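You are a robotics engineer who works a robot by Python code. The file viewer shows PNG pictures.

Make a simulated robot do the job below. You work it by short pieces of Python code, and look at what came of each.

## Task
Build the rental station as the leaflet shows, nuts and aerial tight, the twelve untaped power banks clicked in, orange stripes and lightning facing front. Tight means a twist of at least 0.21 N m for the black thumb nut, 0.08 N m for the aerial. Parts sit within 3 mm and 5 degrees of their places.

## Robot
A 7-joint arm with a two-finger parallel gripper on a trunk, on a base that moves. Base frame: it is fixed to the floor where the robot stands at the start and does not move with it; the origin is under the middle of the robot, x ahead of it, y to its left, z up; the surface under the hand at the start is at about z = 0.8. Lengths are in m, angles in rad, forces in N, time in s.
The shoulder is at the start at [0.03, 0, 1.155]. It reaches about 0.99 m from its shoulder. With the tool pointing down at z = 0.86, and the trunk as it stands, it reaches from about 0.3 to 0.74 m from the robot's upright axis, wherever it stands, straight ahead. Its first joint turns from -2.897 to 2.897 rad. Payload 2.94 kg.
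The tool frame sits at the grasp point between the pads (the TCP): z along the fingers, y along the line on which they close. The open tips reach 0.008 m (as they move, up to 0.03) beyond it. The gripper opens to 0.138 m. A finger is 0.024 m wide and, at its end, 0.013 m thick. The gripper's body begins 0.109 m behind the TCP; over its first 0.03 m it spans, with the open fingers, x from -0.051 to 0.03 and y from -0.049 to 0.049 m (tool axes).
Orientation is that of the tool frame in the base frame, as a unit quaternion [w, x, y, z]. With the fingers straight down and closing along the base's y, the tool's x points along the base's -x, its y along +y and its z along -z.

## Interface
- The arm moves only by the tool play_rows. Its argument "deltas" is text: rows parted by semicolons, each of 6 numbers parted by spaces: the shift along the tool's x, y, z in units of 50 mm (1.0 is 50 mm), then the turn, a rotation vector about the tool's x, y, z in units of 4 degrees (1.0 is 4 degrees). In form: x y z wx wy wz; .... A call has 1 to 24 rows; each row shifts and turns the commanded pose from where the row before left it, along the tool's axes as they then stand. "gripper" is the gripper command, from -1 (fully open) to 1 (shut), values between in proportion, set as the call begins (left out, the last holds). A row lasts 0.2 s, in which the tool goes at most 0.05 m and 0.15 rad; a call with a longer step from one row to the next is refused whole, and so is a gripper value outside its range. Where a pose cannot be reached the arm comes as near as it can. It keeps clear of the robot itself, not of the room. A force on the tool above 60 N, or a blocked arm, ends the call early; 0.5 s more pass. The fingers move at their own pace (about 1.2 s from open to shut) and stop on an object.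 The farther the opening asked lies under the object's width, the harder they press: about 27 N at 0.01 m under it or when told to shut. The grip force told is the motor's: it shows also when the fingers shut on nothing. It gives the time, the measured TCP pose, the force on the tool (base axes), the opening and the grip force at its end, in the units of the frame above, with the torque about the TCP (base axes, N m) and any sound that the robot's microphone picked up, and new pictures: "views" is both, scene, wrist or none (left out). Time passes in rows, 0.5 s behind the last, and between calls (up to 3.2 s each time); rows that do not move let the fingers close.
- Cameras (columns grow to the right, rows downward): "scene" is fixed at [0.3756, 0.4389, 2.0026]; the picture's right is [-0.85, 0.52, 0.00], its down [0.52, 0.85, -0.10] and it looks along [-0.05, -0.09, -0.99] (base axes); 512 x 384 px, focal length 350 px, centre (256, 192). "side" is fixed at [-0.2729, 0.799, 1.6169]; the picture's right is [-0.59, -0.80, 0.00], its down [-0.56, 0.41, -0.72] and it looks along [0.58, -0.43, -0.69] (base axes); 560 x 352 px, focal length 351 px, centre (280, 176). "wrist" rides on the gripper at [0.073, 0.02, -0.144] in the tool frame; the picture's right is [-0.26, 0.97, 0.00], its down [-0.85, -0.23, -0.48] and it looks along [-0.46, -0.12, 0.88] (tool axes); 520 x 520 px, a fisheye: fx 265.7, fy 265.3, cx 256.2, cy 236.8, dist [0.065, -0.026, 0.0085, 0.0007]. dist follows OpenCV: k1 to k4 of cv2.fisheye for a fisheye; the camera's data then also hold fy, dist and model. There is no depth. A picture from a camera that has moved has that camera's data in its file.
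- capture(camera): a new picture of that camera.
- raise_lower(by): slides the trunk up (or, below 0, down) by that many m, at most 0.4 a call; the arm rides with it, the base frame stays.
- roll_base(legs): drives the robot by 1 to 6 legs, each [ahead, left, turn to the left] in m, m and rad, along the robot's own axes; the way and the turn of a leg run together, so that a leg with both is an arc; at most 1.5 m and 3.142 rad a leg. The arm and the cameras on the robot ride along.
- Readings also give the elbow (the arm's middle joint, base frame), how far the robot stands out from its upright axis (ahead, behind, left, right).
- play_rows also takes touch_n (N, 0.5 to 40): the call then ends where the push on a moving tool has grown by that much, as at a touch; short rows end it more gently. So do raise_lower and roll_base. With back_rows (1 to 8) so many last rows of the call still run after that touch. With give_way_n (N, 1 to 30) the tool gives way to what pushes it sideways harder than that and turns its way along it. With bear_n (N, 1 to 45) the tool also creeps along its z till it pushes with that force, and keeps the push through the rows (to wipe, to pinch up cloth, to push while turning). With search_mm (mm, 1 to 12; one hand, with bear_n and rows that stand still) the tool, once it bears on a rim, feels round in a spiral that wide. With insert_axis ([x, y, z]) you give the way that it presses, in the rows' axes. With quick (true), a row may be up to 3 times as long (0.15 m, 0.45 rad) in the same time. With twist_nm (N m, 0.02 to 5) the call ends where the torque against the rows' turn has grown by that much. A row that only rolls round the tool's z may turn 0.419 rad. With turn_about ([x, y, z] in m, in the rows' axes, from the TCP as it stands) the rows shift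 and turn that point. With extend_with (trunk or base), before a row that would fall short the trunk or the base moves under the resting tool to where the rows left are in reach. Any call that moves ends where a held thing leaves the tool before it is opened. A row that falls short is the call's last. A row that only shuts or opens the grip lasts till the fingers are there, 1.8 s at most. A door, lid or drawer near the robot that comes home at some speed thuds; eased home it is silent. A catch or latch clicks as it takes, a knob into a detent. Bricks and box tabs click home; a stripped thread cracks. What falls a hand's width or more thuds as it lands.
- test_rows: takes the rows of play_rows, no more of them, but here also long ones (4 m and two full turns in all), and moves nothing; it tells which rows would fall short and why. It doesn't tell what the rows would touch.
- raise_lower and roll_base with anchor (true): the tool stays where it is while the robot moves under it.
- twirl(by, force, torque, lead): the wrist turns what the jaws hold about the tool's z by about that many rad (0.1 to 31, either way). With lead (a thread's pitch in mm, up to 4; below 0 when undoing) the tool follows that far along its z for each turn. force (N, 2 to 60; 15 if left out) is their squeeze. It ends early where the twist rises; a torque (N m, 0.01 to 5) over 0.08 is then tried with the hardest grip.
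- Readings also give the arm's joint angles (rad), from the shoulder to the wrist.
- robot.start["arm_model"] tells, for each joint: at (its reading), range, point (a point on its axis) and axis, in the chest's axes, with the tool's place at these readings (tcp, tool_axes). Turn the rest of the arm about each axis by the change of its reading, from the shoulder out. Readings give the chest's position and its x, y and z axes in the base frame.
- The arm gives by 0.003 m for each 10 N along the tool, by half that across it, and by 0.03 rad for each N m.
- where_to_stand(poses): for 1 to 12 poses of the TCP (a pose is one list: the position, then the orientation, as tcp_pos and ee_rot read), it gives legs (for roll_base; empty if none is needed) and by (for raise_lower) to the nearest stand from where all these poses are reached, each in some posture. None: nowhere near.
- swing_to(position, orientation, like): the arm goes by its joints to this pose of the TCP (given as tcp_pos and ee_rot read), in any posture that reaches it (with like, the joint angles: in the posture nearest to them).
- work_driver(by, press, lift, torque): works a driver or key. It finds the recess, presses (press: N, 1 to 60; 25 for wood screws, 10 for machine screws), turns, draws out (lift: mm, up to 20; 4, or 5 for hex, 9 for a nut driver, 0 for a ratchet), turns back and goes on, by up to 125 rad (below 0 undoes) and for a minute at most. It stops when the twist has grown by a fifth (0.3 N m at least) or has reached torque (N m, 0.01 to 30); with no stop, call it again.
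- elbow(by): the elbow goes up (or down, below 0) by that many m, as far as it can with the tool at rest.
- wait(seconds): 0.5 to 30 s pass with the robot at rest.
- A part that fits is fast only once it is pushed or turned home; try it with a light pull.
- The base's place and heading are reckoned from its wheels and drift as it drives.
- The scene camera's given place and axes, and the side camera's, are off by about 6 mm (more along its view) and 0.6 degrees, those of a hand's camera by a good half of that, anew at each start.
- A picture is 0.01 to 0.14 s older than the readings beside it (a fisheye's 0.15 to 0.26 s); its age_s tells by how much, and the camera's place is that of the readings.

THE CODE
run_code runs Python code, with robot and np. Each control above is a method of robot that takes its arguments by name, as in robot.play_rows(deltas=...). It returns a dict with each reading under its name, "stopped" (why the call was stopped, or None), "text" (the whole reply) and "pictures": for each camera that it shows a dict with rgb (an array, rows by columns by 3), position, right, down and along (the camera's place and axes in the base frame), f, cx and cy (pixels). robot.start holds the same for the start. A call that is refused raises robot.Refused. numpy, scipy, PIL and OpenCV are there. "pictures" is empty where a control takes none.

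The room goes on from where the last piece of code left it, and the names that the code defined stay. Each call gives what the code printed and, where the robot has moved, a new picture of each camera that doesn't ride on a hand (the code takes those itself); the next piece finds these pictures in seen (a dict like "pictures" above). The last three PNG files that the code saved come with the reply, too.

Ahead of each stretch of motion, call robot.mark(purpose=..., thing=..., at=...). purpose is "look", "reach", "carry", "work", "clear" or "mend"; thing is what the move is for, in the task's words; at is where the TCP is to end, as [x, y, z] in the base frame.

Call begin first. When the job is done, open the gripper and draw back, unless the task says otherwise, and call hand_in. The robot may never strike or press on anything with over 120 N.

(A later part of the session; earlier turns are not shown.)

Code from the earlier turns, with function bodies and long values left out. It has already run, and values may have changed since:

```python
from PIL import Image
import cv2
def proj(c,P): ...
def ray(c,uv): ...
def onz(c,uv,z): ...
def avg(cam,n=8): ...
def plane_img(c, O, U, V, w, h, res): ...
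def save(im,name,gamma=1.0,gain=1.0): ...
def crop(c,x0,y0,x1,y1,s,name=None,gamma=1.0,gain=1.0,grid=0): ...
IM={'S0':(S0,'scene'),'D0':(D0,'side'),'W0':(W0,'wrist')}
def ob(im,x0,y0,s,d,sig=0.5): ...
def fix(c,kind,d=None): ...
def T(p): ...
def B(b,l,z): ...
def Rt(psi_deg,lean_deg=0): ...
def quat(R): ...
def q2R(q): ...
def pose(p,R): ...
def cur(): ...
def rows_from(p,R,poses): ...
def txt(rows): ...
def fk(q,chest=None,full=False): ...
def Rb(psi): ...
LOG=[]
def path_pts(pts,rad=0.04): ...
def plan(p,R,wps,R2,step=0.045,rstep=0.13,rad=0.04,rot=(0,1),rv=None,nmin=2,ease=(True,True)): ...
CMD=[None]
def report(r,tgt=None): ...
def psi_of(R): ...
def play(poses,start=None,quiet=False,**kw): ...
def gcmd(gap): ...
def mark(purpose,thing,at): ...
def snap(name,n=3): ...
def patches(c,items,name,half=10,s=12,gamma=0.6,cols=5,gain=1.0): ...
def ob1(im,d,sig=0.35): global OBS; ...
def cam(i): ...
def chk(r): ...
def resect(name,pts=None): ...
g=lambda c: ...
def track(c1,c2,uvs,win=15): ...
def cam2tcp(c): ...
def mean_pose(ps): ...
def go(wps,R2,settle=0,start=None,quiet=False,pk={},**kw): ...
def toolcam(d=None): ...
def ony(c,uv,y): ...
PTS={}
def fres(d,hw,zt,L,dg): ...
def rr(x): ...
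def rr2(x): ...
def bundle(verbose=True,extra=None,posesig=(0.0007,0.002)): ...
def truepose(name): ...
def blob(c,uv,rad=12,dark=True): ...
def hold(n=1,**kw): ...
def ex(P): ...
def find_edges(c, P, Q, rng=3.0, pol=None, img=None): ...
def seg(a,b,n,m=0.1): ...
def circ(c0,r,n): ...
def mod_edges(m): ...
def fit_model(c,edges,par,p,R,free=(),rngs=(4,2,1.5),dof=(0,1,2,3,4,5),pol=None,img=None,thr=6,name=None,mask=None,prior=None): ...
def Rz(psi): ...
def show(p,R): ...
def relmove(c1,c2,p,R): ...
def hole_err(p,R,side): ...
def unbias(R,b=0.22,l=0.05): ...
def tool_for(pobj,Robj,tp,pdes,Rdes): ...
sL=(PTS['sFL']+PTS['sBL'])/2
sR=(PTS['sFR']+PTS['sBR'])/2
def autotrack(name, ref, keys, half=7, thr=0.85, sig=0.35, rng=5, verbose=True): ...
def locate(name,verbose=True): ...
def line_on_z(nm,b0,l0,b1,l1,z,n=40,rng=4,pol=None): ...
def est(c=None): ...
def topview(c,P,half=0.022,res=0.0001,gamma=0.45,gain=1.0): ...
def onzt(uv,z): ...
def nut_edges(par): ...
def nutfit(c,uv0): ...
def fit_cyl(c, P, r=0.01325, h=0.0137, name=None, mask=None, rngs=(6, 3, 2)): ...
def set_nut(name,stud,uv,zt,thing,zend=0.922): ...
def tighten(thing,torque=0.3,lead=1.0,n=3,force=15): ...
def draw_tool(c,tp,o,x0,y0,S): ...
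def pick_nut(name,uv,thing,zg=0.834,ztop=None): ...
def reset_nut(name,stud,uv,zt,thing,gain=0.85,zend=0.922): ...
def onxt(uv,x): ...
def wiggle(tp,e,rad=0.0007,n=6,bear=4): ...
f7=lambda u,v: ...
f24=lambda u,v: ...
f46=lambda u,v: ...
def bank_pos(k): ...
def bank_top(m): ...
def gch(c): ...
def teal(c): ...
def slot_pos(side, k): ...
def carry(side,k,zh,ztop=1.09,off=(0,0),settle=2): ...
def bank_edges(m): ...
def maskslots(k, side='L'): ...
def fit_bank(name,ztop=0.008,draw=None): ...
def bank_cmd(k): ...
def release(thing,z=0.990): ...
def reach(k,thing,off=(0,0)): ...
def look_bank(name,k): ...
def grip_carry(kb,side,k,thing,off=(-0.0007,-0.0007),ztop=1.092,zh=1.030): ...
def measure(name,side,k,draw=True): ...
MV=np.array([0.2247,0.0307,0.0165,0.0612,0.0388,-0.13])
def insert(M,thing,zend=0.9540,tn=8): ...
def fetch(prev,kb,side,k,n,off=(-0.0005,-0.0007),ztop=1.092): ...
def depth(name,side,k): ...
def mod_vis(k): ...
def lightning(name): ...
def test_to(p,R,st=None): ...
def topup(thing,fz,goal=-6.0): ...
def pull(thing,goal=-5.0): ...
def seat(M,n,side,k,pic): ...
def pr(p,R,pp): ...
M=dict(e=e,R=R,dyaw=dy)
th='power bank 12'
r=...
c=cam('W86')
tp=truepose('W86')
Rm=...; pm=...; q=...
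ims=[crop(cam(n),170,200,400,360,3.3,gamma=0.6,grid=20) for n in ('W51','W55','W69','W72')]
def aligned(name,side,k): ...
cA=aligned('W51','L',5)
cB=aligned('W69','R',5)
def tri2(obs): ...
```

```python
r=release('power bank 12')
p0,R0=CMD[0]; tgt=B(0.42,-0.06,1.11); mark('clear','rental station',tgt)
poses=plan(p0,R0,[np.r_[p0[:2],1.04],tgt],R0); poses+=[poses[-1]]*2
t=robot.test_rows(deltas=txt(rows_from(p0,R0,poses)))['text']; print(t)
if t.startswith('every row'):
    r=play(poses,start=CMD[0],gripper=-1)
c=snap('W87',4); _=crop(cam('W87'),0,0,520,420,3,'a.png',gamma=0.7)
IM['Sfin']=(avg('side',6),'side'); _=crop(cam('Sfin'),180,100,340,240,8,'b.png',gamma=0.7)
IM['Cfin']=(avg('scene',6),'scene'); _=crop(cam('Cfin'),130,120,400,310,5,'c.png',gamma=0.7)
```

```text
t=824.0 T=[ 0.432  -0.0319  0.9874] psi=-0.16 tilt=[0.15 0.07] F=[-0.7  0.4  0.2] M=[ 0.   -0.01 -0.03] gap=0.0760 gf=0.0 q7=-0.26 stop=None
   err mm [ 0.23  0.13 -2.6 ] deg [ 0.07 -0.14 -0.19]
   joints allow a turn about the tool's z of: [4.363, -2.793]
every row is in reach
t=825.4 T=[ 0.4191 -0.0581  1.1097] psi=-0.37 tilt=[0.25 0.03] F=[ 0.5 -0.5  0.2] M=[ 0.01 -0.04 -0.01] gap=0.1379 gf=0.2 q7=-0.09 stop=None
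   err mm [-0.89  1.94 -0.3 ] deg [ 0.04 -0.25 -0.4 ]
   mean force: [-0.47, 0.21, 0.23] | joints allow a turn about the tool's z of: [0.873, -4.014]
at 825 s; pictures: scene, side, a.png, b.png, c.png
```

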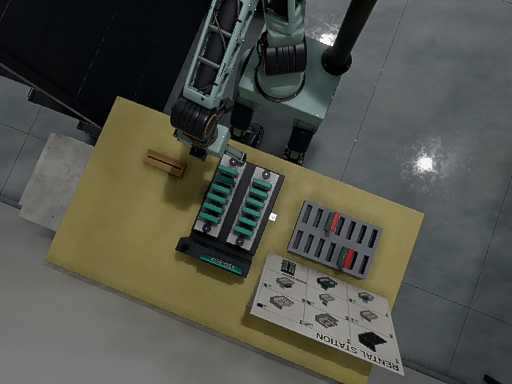

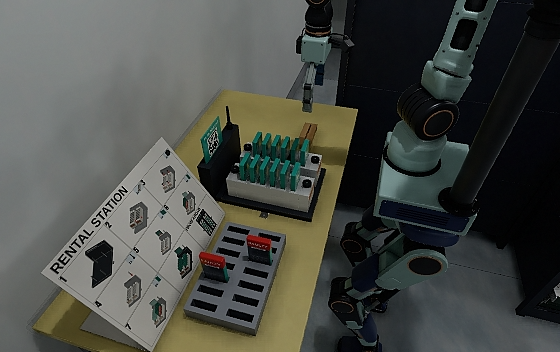

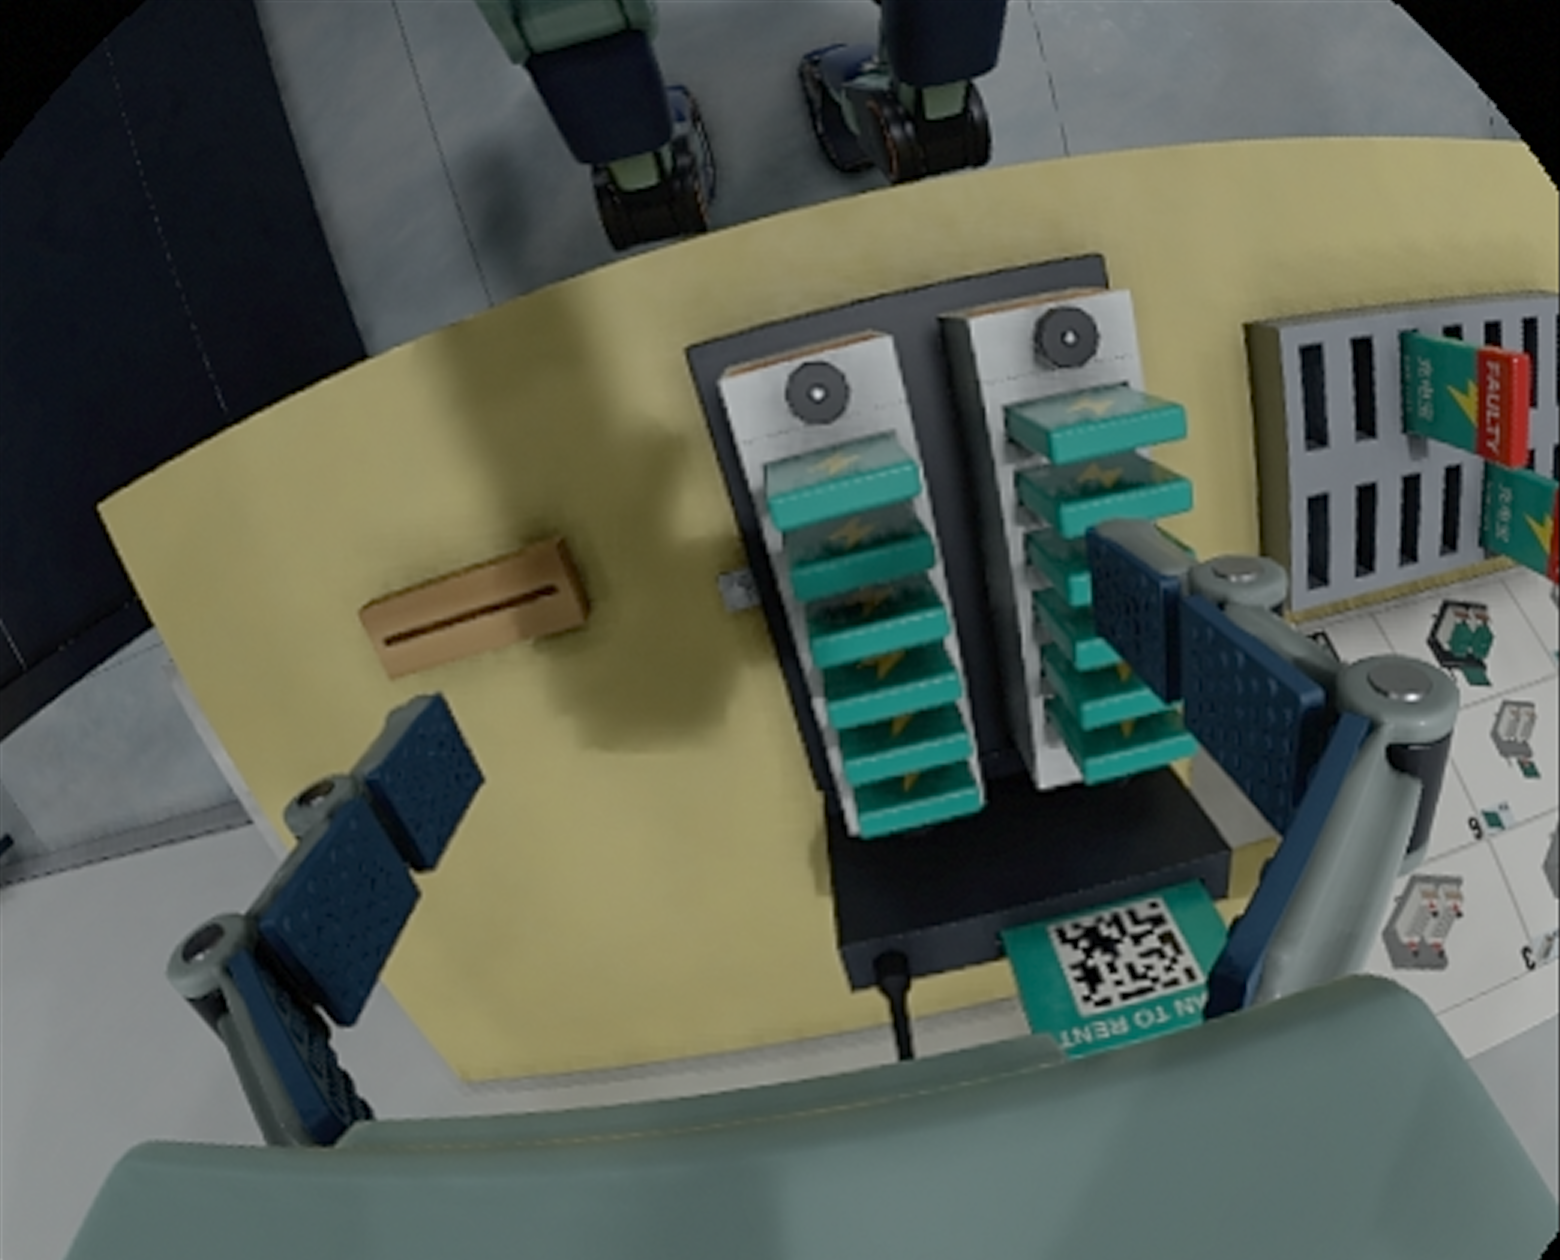

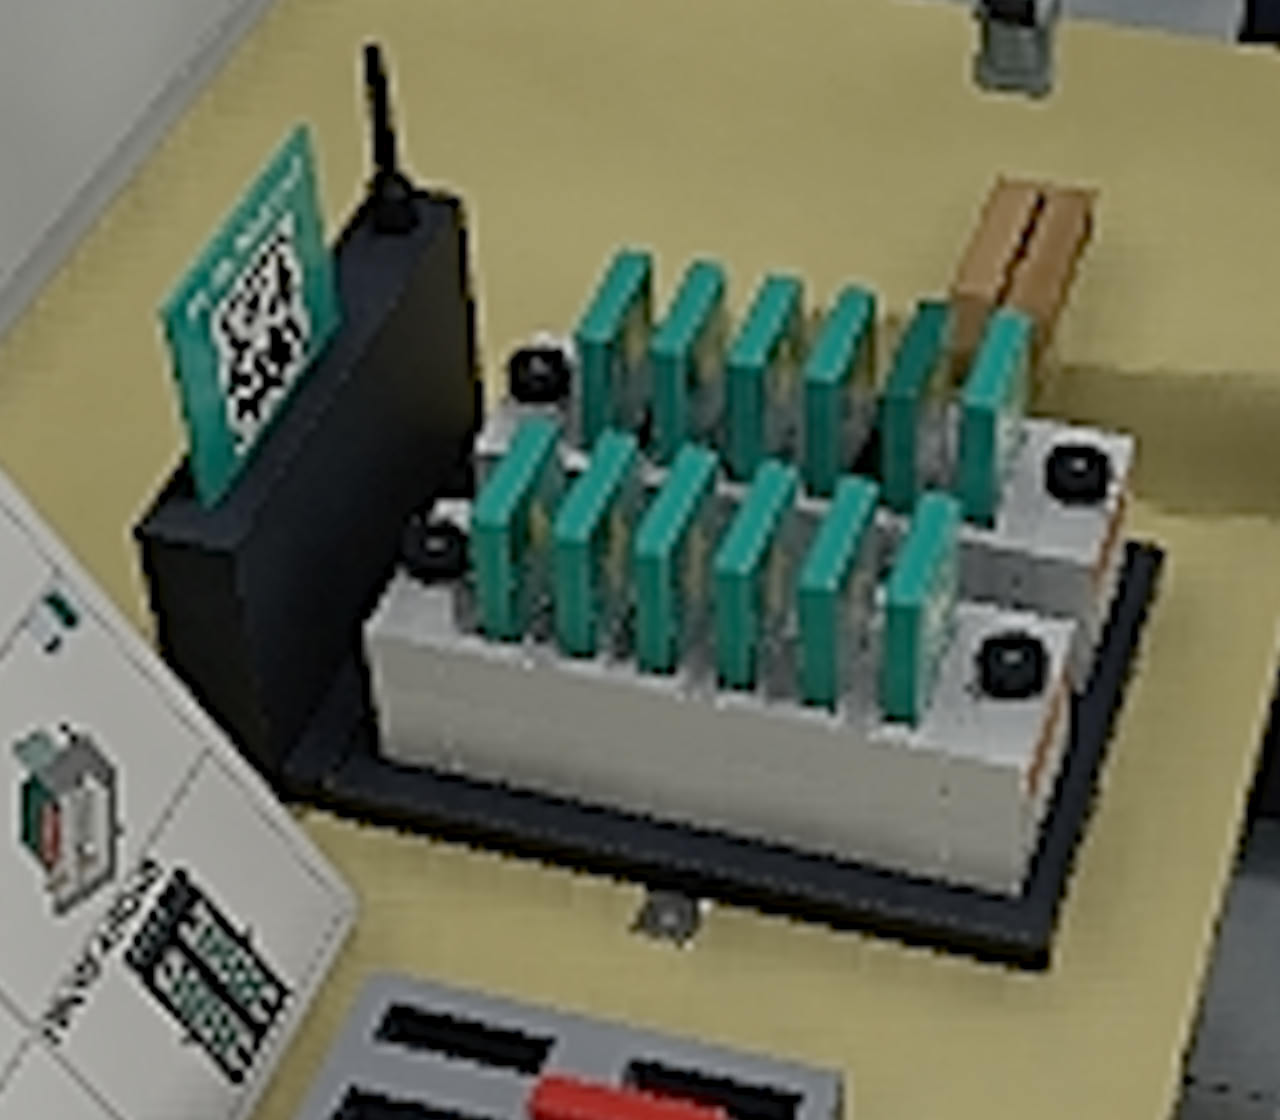

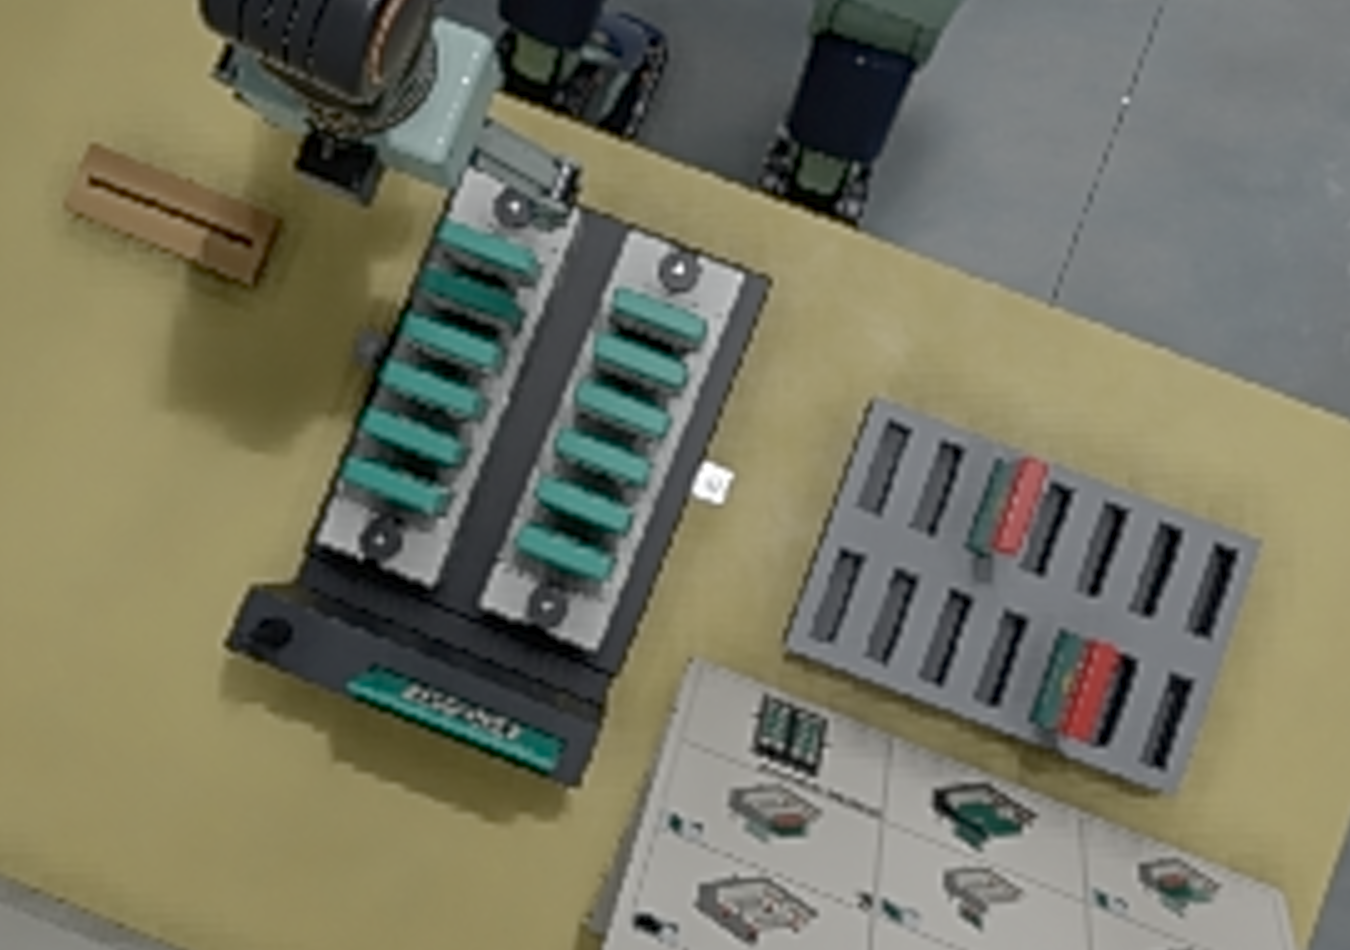

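```python
c=cam('W87')
def front_only(m):
    H,pit,a,b,hw,xf=m; x=-2.5*pit-a/2
    E=[seg((x,b/2,0),(x,-b/2,0),16,0.06),seg((x,-hw,0),(-0.122,-hw,0),14,0.02),seg((-0.122,hw,0),(x,hw,0),14,0.02),seg((xf,-hw,0),(xf,-0.016,0),9,0.1),seg((xf,0.016,0),(xf,hw,0),9,0.1)]
    return np.vstack([e[0] for e in E]),np.vstack([e[1] for e in E])
o=crop(c,230,90,420,300,6,gamma=0.7).copy()
for side,c0,yaw in (('R',sR,0.07),('L',sL,-0.4)):
    best=None
    for db in (-0.003,-0.0015,0):
        f=fit_model(c,front_only,MV,np.r_[c0[:2],0.889]+B(db,0,0),Rz(yaw),pol=1.0,dof=(0,1),rngs=(3,2,1.5))
        if best is None or f[3][0]>best[3][0]: best=f
    pm,Rm=best[:2]; print(side,show(pm,Rm),best[3]); zs=[]
    for k in range(6):
        p0=pm+Rm@np.array([(k-2.5)*0.0307,0,0.0605])
        def back(m): return seg((0.0066,-0.027,0),(0.0066,0.027 if side=='R' or k in (0,5) else -0.012,0),14,0.05)
        p,R,_,q=fit_model(c,back,[0],p0,Rm,dof=(2,),img=gch(c),thr=4,rngs=(2.5,1.5)); zs.append(round((p[2]-pm[2])*1000,1))
        for u in proj(c,bank_top([0.0595,0.014])[0]@Rm.T+p0): cv2.circle(o,(int(round((u[0]-230)*6)),int(round((u[1]-90)*6))),1,(255,0,255),-1)
    print(' tops above module, mm:',zs)
Image.fromarray(o).save('a.png')
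```

```text
R [ 0.5051 -0.0304  0.889 ] yaw 0.07 tilt(b,l of up) [0. 0.] (62, 0.18)
 tops above module, mm: [np.float64(62.9), np.float64(64.2), np.float64(63.5), np.float64(63.5), np.float64(63.3), np.float64(63.4)]
L [0.5057 0.0812 0.889 ] yaw -0.40 tilt(b,l of up) [0. 0.] (62, 0.11)
 tops above module, mm: [np.float64(63.9), np.float64(63.5), np.float64(63.0), np.float64(63.6), np.float64(63.1), np.float64(63.3)]
at 825 s; pictures: a.png
```

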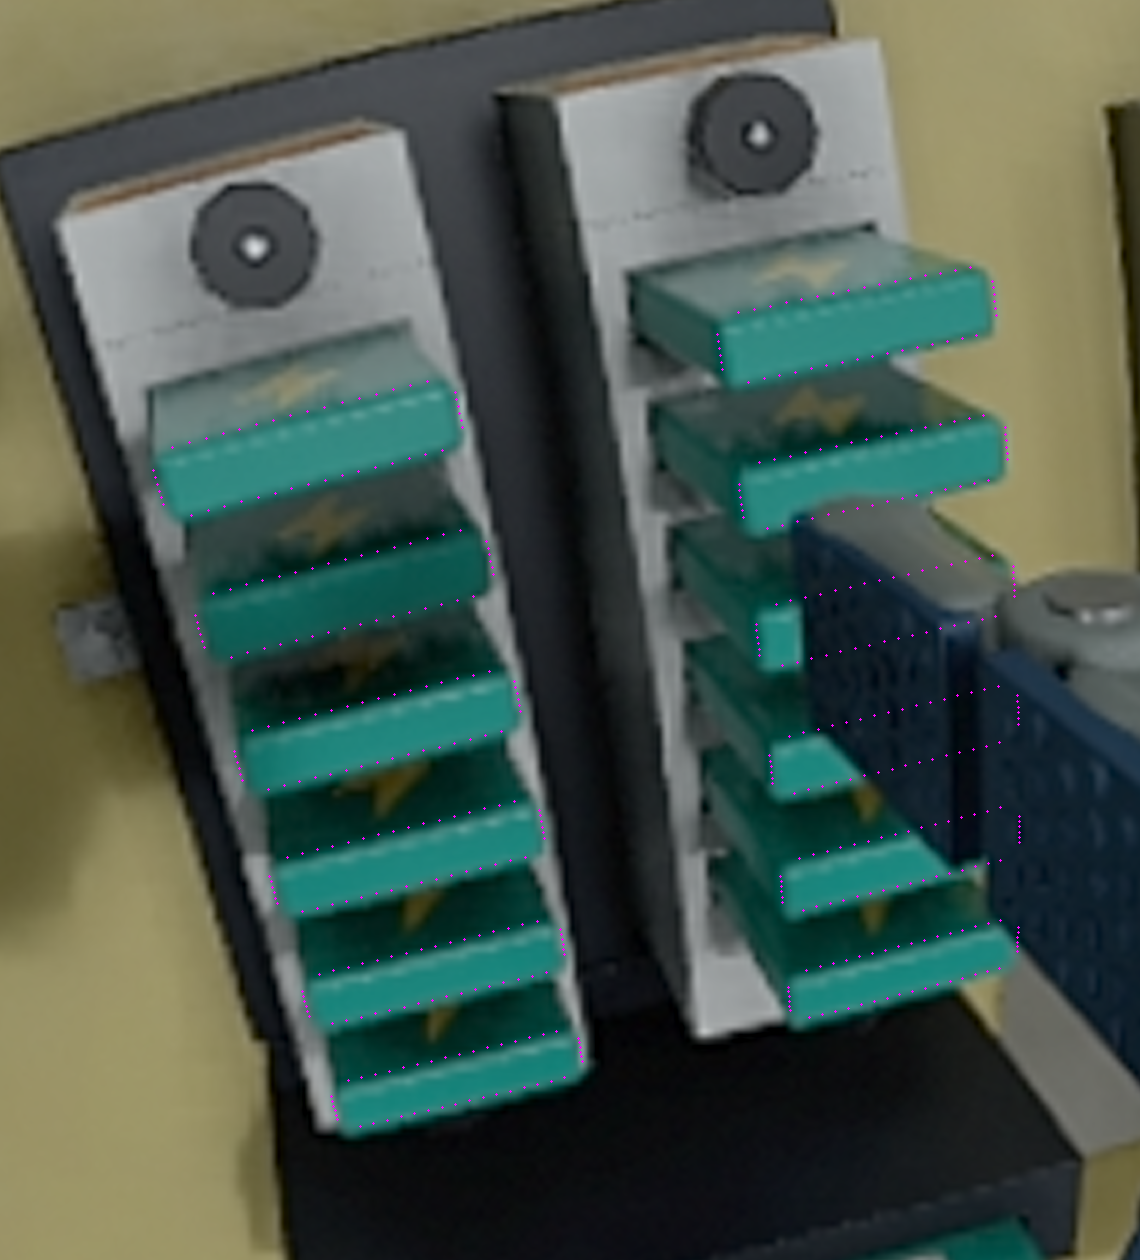

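Request:
hand_in()

```text
Handed in.
```

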